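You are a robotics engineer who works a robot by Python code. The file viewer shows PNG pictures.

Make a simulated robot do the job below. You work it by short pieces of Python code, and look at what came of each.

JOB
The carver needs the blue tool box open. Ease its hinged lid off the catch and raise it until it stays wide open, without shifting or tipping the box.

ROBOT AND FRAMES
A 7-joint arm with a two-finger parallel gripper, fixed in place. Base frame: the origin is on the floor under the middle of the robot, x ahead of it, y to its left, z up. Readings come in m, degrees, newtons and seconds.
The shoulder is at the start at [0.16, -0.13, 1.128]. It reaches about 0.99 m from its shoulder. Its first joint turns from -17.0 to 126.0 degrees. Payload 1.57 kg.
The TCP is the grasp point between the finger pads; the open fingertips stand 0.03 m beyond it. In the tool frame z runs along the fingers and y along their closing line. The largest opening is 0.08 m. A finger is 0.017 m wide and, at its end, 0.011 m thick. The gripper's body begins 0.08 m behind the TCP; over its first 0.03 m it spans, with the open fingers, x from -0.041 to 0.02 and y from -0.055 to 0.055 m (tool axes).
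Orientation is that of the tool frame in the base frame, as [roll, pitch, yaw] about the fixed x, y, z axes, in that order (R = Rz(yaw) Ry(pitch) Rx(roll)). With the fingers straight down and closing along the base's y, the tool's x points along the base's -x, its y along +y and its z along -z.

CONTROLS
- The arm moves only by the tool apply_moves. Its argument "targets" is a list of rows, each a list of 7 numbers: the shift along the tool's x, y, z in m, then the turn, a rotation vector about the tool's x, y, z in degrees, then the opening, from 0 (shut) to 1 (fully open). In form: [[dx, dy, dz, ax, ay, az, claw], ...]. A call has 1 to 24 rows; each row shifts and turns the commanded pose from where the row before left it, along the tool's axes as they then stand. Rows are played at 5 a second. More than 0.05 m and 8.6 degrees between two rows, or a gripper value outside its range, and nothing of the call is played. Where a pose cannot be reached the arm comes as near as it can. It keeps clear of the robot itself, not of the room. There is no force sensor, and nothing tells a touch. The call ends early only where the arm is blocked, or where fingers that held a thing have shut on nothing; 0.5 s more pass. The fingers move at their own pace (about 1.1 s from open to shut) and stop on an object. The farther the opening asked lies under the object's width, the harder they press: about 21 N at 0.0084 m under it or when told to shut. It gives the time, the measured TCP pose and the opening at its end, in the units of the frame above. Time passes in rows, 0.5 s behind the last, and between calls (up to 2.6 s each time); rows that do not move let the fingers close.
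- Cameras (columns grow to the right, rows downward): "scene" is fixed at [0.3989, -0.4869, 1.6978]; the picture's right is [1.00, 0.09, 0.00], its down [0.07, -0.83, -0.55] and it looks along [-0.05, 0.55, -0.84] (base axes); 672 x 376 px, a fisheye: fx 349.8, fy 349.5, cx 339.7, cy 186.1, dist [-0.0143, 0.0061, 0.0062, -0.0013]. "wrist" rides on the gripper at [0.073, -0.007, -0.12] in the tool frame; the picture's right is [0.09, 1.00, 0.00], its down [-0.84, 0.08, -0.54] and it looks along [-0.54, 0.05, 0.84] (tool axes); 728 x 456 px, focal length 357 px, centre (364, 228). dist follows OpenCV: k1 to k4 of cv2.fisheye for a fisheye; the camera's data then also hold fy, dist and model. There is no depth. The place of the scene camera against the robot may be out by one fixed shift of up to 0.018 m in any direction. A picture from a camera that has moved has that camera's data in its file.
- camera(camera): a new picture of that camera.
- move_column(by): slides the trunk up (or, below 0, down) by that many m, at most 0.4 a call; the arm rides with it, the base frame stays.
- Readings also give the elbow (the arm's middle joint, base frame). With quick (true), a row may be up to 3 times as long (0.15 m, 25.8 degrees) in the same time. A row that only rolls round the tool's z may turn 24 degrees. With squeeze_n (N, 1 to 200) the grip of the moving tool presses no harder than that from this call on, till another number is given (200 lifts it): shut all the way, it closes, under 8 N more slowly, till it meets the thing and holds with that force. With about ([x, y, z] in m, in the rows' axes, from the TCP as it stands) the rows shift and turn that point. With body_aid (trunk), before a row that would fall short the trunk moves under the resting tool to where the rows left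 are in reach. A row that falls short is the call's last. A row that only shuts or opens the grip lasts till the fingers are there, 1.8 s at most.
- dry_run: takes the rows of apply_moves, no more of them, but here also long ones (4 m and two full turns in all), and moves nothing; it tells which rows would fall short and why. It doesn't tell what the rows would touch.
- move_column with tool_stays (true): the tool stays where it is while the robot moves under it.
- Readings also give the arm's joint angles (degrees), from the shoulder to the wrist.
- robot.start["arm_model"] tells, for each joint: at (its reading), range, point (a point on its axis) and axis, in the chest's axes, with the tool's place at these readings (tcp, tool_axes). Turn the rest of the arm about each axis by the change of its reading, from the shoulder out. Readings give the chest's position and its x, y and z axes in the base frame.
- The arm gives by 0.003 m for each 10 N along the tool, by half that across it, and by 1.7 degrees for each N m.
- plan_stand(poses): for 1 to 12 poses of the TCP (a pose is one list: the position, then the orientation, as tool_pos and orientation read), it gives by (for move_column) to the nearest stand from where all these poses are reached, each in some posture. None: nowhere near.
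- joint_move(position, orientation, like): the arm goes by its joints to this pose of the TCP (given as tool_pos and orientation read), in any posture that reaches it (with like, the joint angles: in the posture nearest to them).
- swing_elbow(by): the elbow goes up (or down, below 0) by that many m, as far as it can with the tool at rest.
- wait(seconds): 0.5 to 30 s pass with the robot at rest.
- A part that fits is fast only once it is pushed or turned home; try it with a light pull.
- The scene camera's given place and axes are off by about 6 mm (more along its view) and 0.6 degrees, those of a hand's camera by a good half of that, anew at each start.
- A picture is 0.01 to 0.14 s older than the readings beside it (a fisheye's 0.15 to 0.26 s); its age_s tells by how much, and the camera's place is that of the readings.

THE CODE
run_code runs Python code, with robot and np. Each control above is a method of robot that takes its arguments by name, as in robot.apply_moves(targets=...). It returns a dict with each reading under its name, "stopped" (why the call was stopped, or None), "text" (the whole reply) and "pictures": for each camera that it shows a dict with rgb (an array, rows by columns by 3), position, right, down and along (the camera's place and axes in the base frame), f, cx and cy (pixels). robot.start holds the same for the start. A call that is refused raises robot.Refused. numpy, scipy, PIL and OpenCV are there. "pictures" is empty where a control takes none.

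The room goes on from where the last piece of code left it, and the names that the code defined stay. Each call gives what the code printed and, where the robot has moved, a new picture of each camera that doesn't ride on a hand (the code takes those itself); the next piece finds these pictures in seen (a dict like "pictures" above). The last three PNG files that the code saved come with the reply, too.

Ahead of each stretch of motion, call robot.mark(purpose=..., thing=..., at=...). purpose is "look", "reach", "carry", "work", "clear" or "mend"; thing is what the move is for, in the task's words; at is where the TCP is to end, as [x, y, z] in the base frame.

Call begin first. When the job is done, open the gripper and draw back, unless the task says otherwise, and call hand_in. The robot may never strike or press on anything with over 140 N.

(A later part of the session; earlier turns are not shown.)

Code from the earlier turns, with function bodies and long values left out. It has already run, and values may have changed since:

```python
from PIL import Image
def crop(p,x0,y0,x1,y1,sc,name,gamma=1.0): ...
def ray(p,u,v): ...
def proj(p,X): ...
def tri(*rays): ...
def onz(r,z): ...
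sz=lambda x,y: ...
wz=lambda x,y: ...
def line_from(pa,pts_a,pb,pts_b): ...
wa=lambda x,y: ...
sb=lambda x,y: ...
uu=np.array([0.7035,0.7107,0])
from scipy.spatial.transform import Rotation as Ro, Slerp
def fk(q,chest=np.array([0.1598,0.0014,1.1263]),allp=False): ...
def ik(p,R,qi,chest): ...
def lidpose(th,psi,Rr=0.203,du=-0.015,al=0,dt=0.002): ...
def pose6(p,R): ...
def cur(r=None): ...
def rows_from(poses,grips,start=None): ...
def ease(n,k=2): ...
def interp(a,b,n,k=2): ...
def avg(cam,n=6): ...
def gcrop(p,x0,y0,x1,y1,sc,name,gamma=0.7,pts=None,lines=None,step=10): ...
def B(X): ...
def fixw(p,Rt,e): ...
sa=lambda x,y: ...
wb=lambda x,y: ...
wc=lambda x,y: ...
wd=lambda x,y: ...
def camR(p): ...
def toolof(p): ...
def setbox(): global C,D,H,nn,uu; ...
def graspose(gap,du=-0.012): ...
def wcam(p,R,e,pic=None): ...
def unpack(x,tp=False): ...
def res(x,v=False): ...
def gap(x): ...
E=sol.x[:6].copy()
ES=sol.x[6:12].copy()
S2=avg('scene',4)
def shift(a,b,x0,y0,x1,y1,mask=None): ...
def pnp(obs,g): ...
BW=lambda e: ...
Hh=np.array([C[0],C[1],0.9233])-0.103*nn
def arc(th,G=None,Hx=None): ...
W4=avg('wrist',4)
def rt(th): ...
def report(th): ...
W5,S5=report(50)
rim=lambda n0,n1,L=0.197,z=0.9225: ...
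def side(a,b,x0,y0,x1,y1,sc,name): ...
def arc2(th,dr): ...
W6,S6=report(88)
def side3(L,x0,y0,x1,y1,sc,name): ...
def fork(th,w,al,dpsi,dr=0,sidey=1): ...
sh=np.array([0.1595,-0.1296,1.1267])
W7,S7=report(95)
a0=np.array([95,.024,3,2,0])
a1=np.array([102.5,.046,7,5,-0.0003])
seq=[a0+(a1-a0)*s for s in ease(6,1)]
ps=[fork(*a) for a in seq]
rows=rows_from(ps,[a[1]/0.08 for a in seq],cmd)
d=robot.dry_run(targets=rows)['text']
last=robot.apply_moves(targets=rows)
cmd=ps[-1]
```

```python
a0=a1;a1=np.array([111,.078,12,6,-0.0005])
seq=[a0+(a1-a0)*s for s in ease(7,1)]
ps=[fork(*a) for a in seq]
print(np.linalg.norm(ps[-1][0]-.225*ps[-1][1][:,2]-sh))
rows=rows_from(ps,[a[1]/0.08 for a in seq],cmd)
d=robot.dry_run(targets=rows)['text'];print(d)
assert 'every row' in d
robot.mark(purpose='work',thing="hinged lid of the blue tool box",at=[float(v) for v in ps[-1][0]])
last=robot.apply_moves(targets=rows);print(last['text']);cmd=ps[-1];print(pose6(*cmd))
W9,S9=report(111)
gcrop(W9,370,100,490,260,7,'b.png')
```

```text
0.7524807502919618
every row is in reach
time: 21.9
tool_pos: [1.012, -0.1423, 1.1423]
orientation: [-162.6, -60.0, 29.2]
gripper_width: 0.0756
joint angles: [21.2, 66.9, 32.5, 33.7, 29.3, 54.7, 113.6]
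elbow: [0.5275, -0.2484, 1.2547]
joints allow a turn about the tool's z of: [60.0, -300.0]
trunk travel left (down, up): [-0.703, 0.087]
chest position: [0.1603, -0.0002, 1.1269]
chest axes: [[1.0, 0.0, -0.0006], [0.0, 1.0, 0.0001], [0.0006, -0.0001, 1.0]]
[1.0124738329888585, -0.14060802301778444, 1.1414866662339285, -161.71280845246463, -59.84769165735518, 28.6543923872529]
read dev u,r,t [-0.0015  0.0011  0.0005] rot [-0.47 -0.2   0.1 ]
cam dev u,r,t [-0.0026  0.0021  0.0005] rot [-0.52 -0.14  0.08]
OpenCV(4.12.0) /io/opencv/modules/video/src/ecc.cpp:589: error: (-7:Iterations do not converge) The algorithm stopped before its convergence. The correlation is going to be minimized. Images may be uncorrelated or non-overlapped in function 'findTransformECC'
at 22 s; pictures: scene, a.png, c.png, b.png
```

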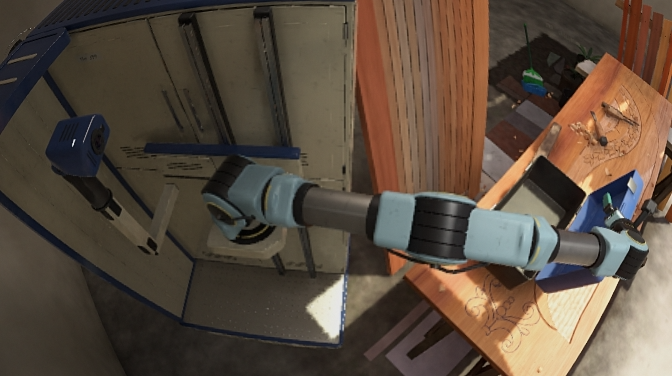

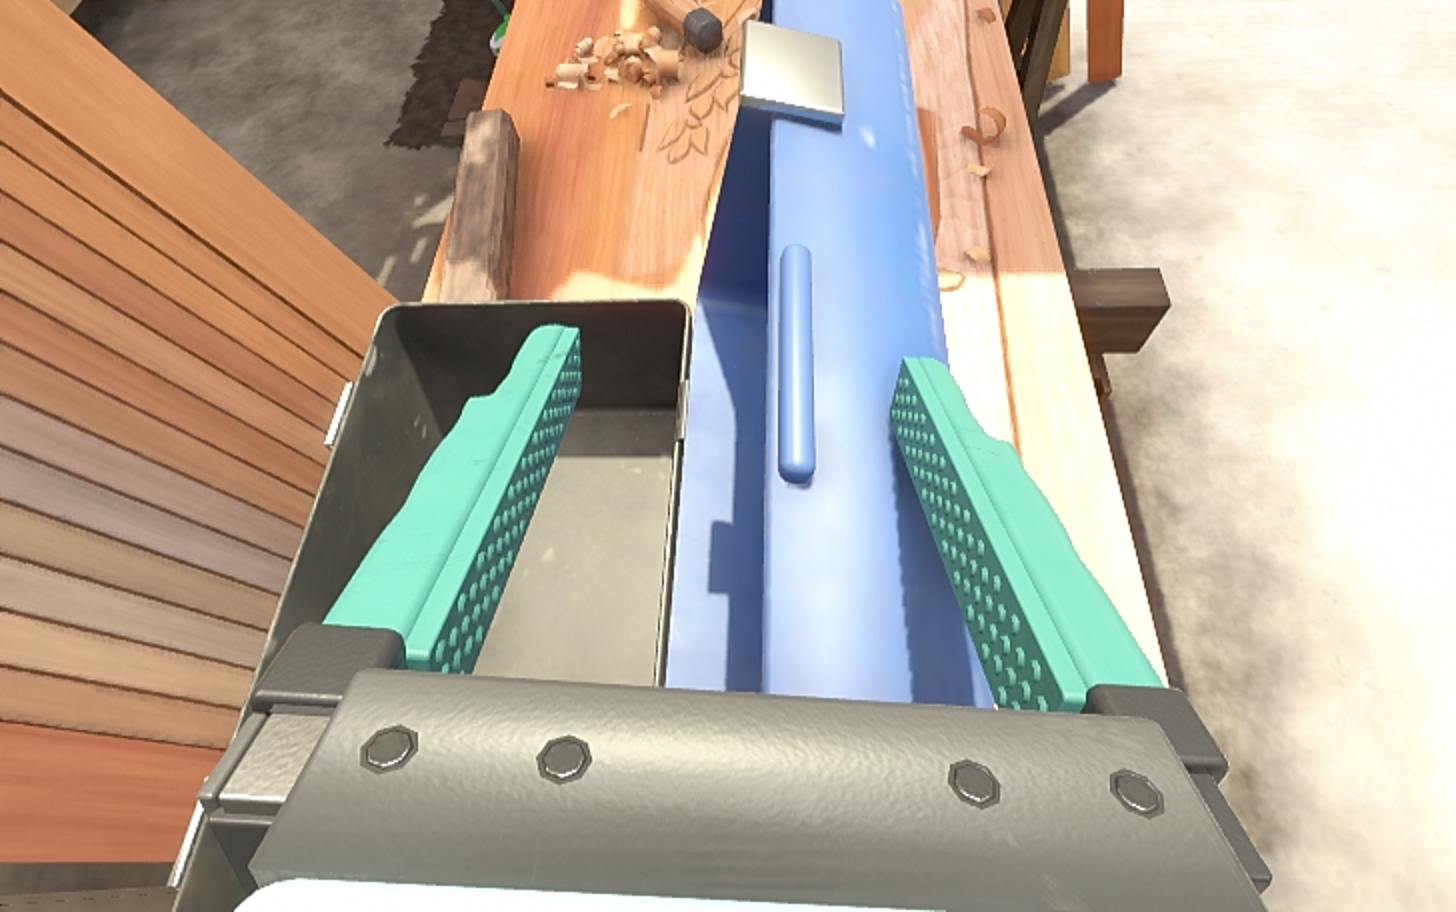

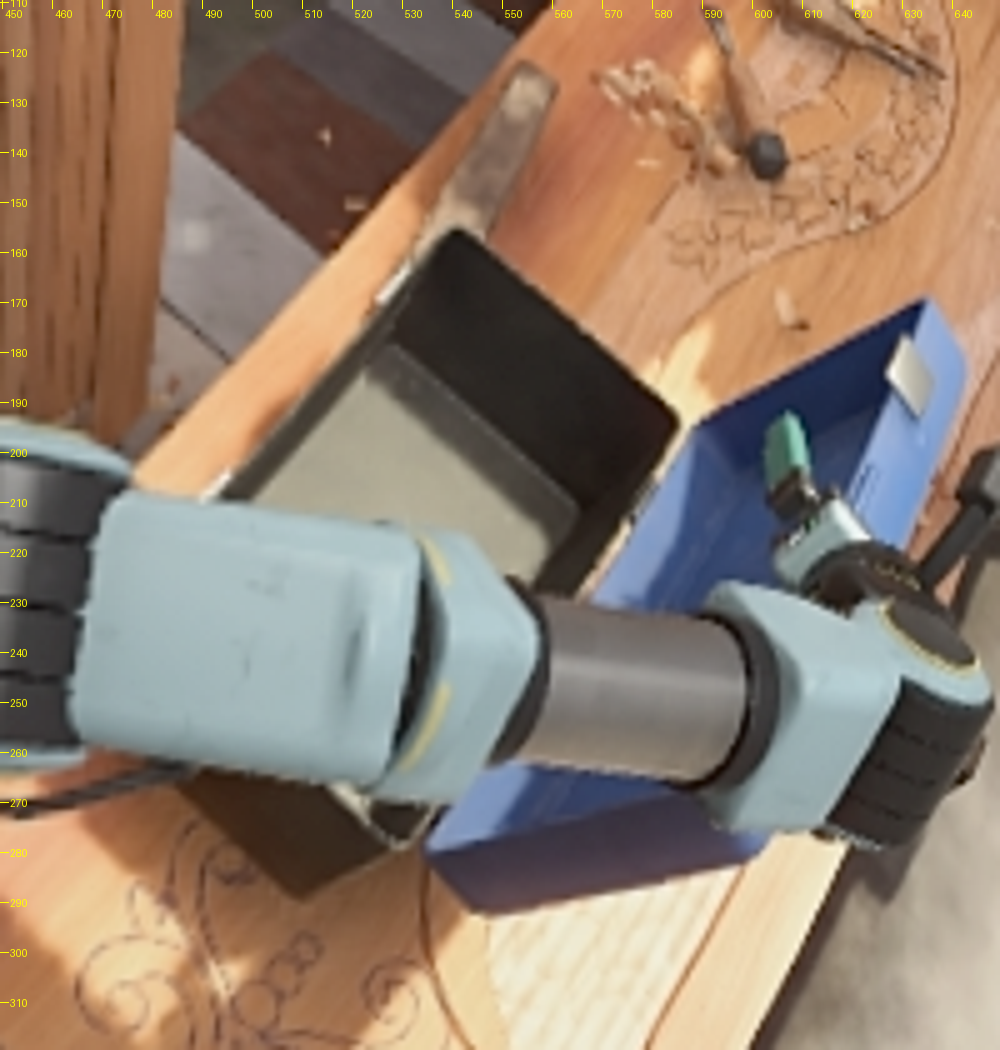

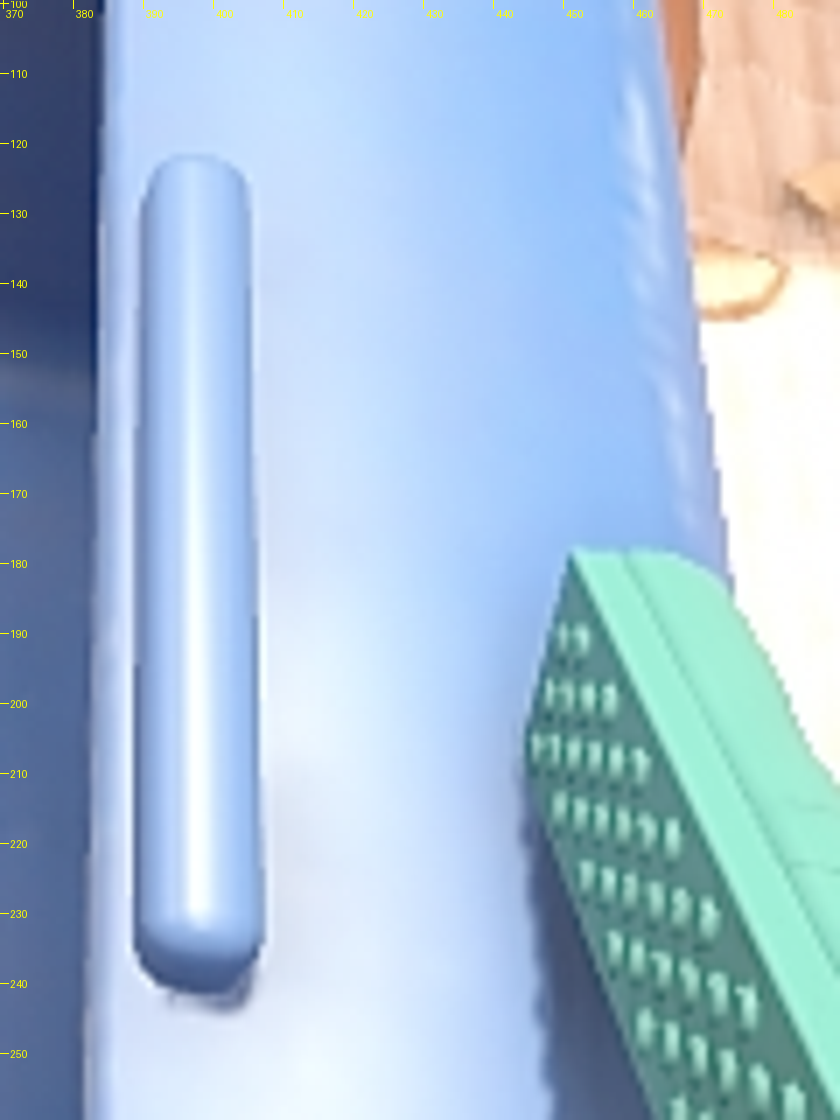

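```python
p0,R0=cmd
p1=p0+0.06*rt(100)[0]-0.035*uu;p2=p0+np.array([-0.16,0.0,0.13])
ps=[((1-s)**2*p0+2*s*(1-s)*p1+s*s*p2,R0) for s in ease(9)]
rows=rows_from(ps,[1]*9,cmd)
d=robot.dry_run(targets=rows)['text'];print(d)
assert 'every row' in d
robot.mark(purpose='clear',thing="hinged lid of the blue tool box",at=[float(v) for v in p2])
last=robot.apply_moves(targets=rows);print(last['text']);cmd=ps[-1]
W10=avg('wrist',2);S10=avg('scene',4)
c10=wcam(*cur(),E,W10)
def lidline(th):
    r,t=rt(th);return [Hh+0.197*uu+0.003*r,Hh+0.197*uu+0.2065*r,Hh-0.197*uu+0.2065*r,Hh-0.197*uu+0.003*r]
gcrop(c10,0,0,728,456,2,'a.png',0.8,lines=[rim(0.1027,-0.1027),lidline(105)[:3]],step=50)
gcrop(fixw(S10,np.eye(3),ES),450,100,672,320,5,'c.png',0.8)
print(shift(S2,S10,500,283,514,293),shift(S7,S10,530,148,556,168))
```

```text
every row is in reach
time: 24.1
tool_pos: [0.8524, -0.1407, 1.2703]
orientation: [-161.5, -60.0, 28.5]
gripper_width: 0.0799
joint angles: [43.2, 36.2, 44.6, 78.5, 39.1, 45.9, 107.5]
elbow: [0.3696, -0.2891, 1.4378]
joints allow a turn about the tool's z of: [70.0, -340.0]
trunk travel left (down, up): [-0.703, 0.087]
chest position: [0.1603, -0.0002, 1.1266]
chest axes: [[1.0, 0.0, -0.0006], [0.0, 1.0, 0.0001], [0.0006, -0.0001, 1.0]]
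(array([0.19, 0.52]), 0.797) (array([-0., -0.]), 1.0)
at 24 s; pictures: scene, a.png, c.png
```

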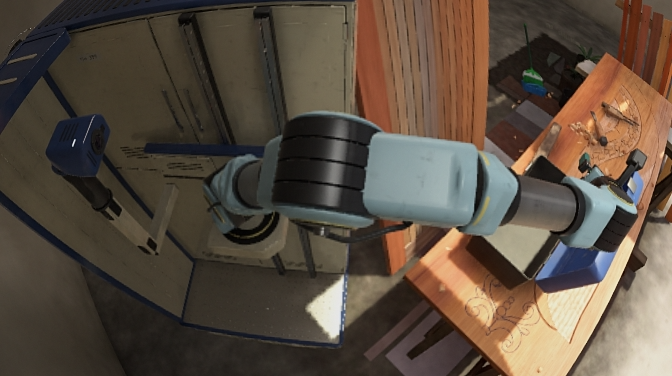

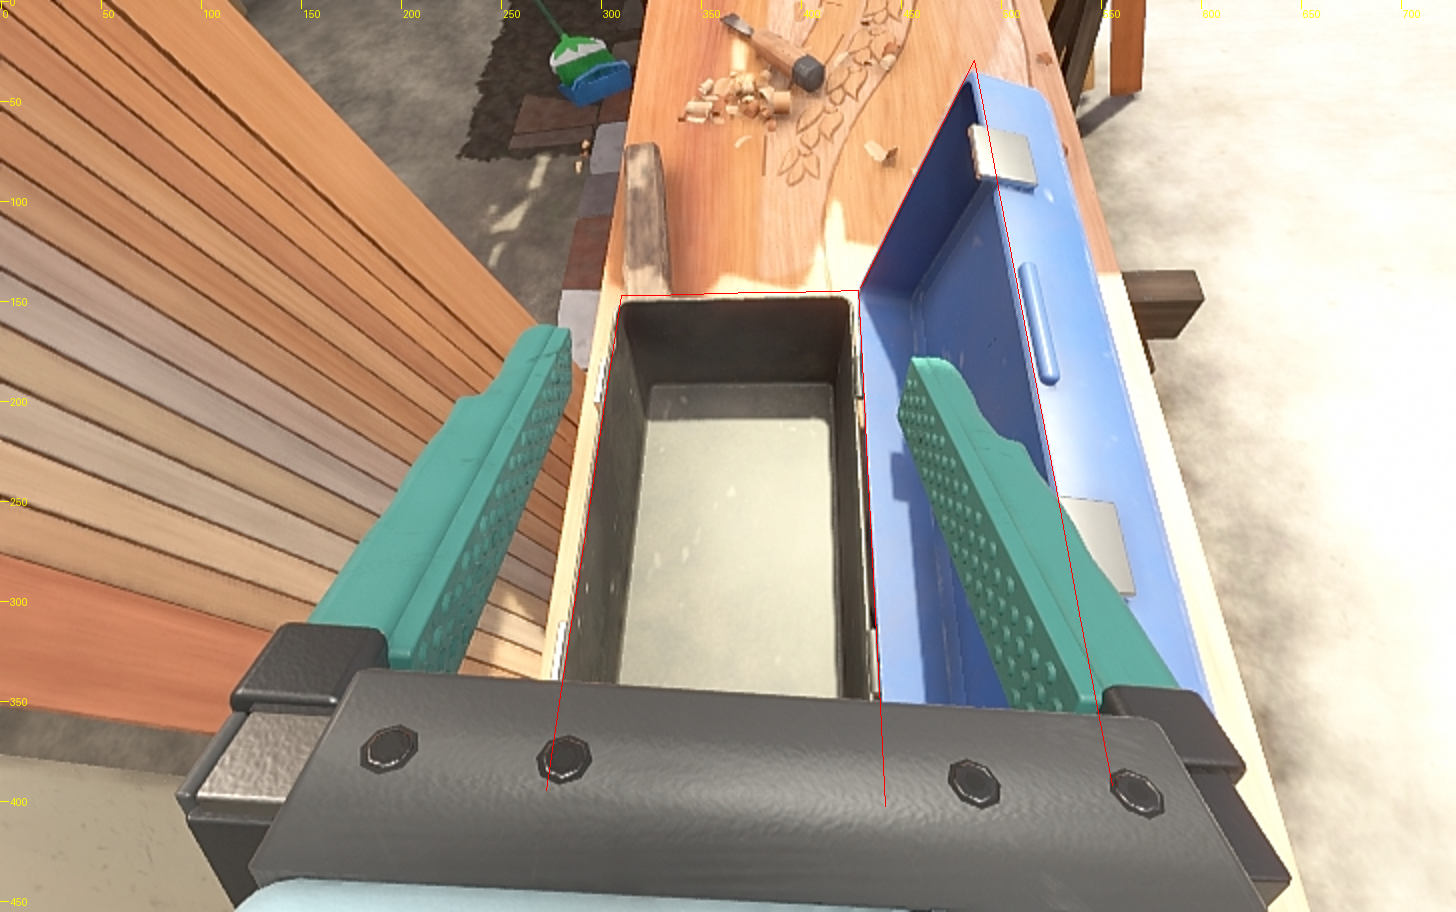

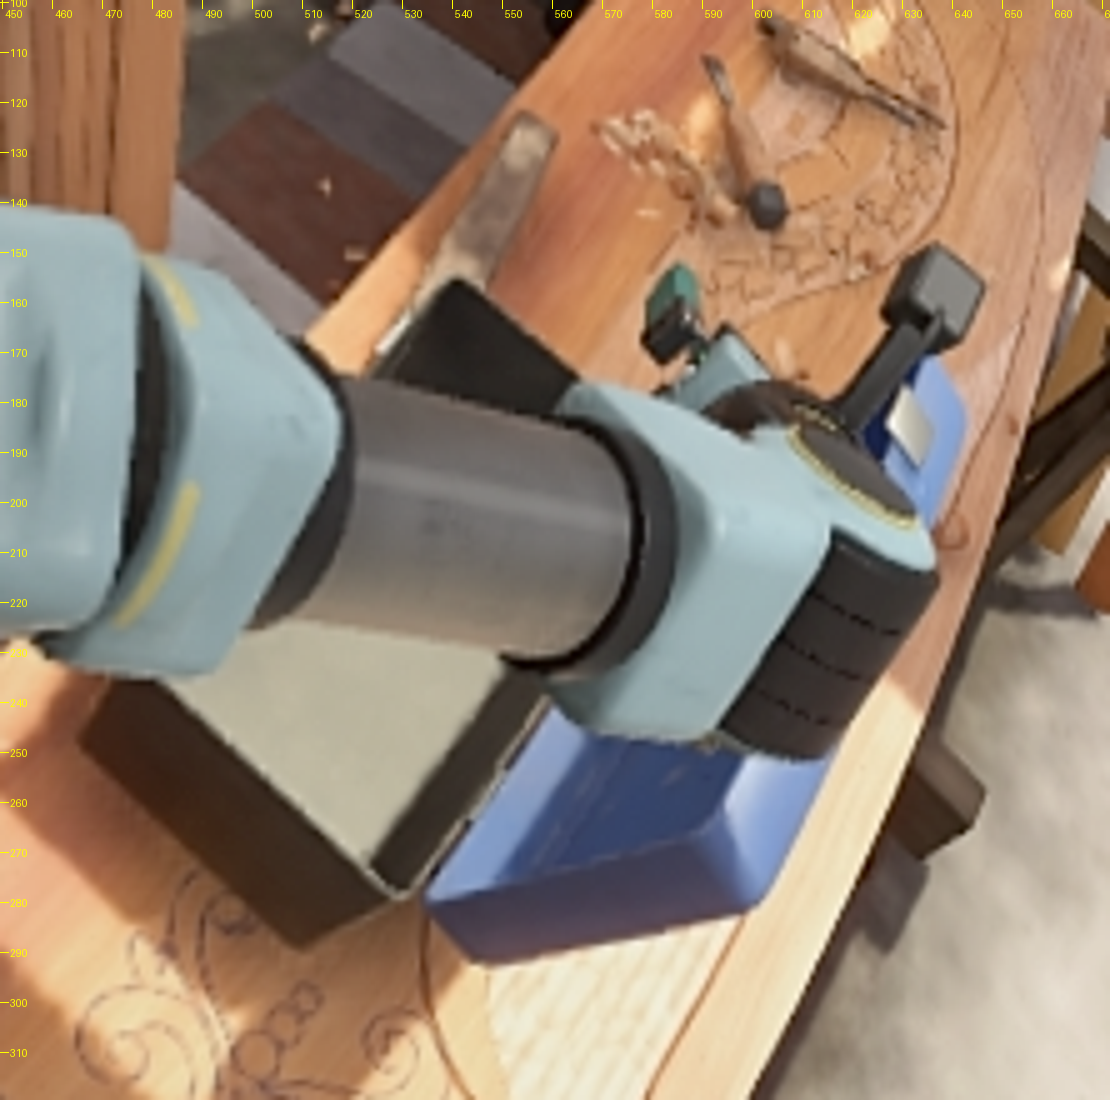

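Request:
hand_in()

```text
Handed in.
```

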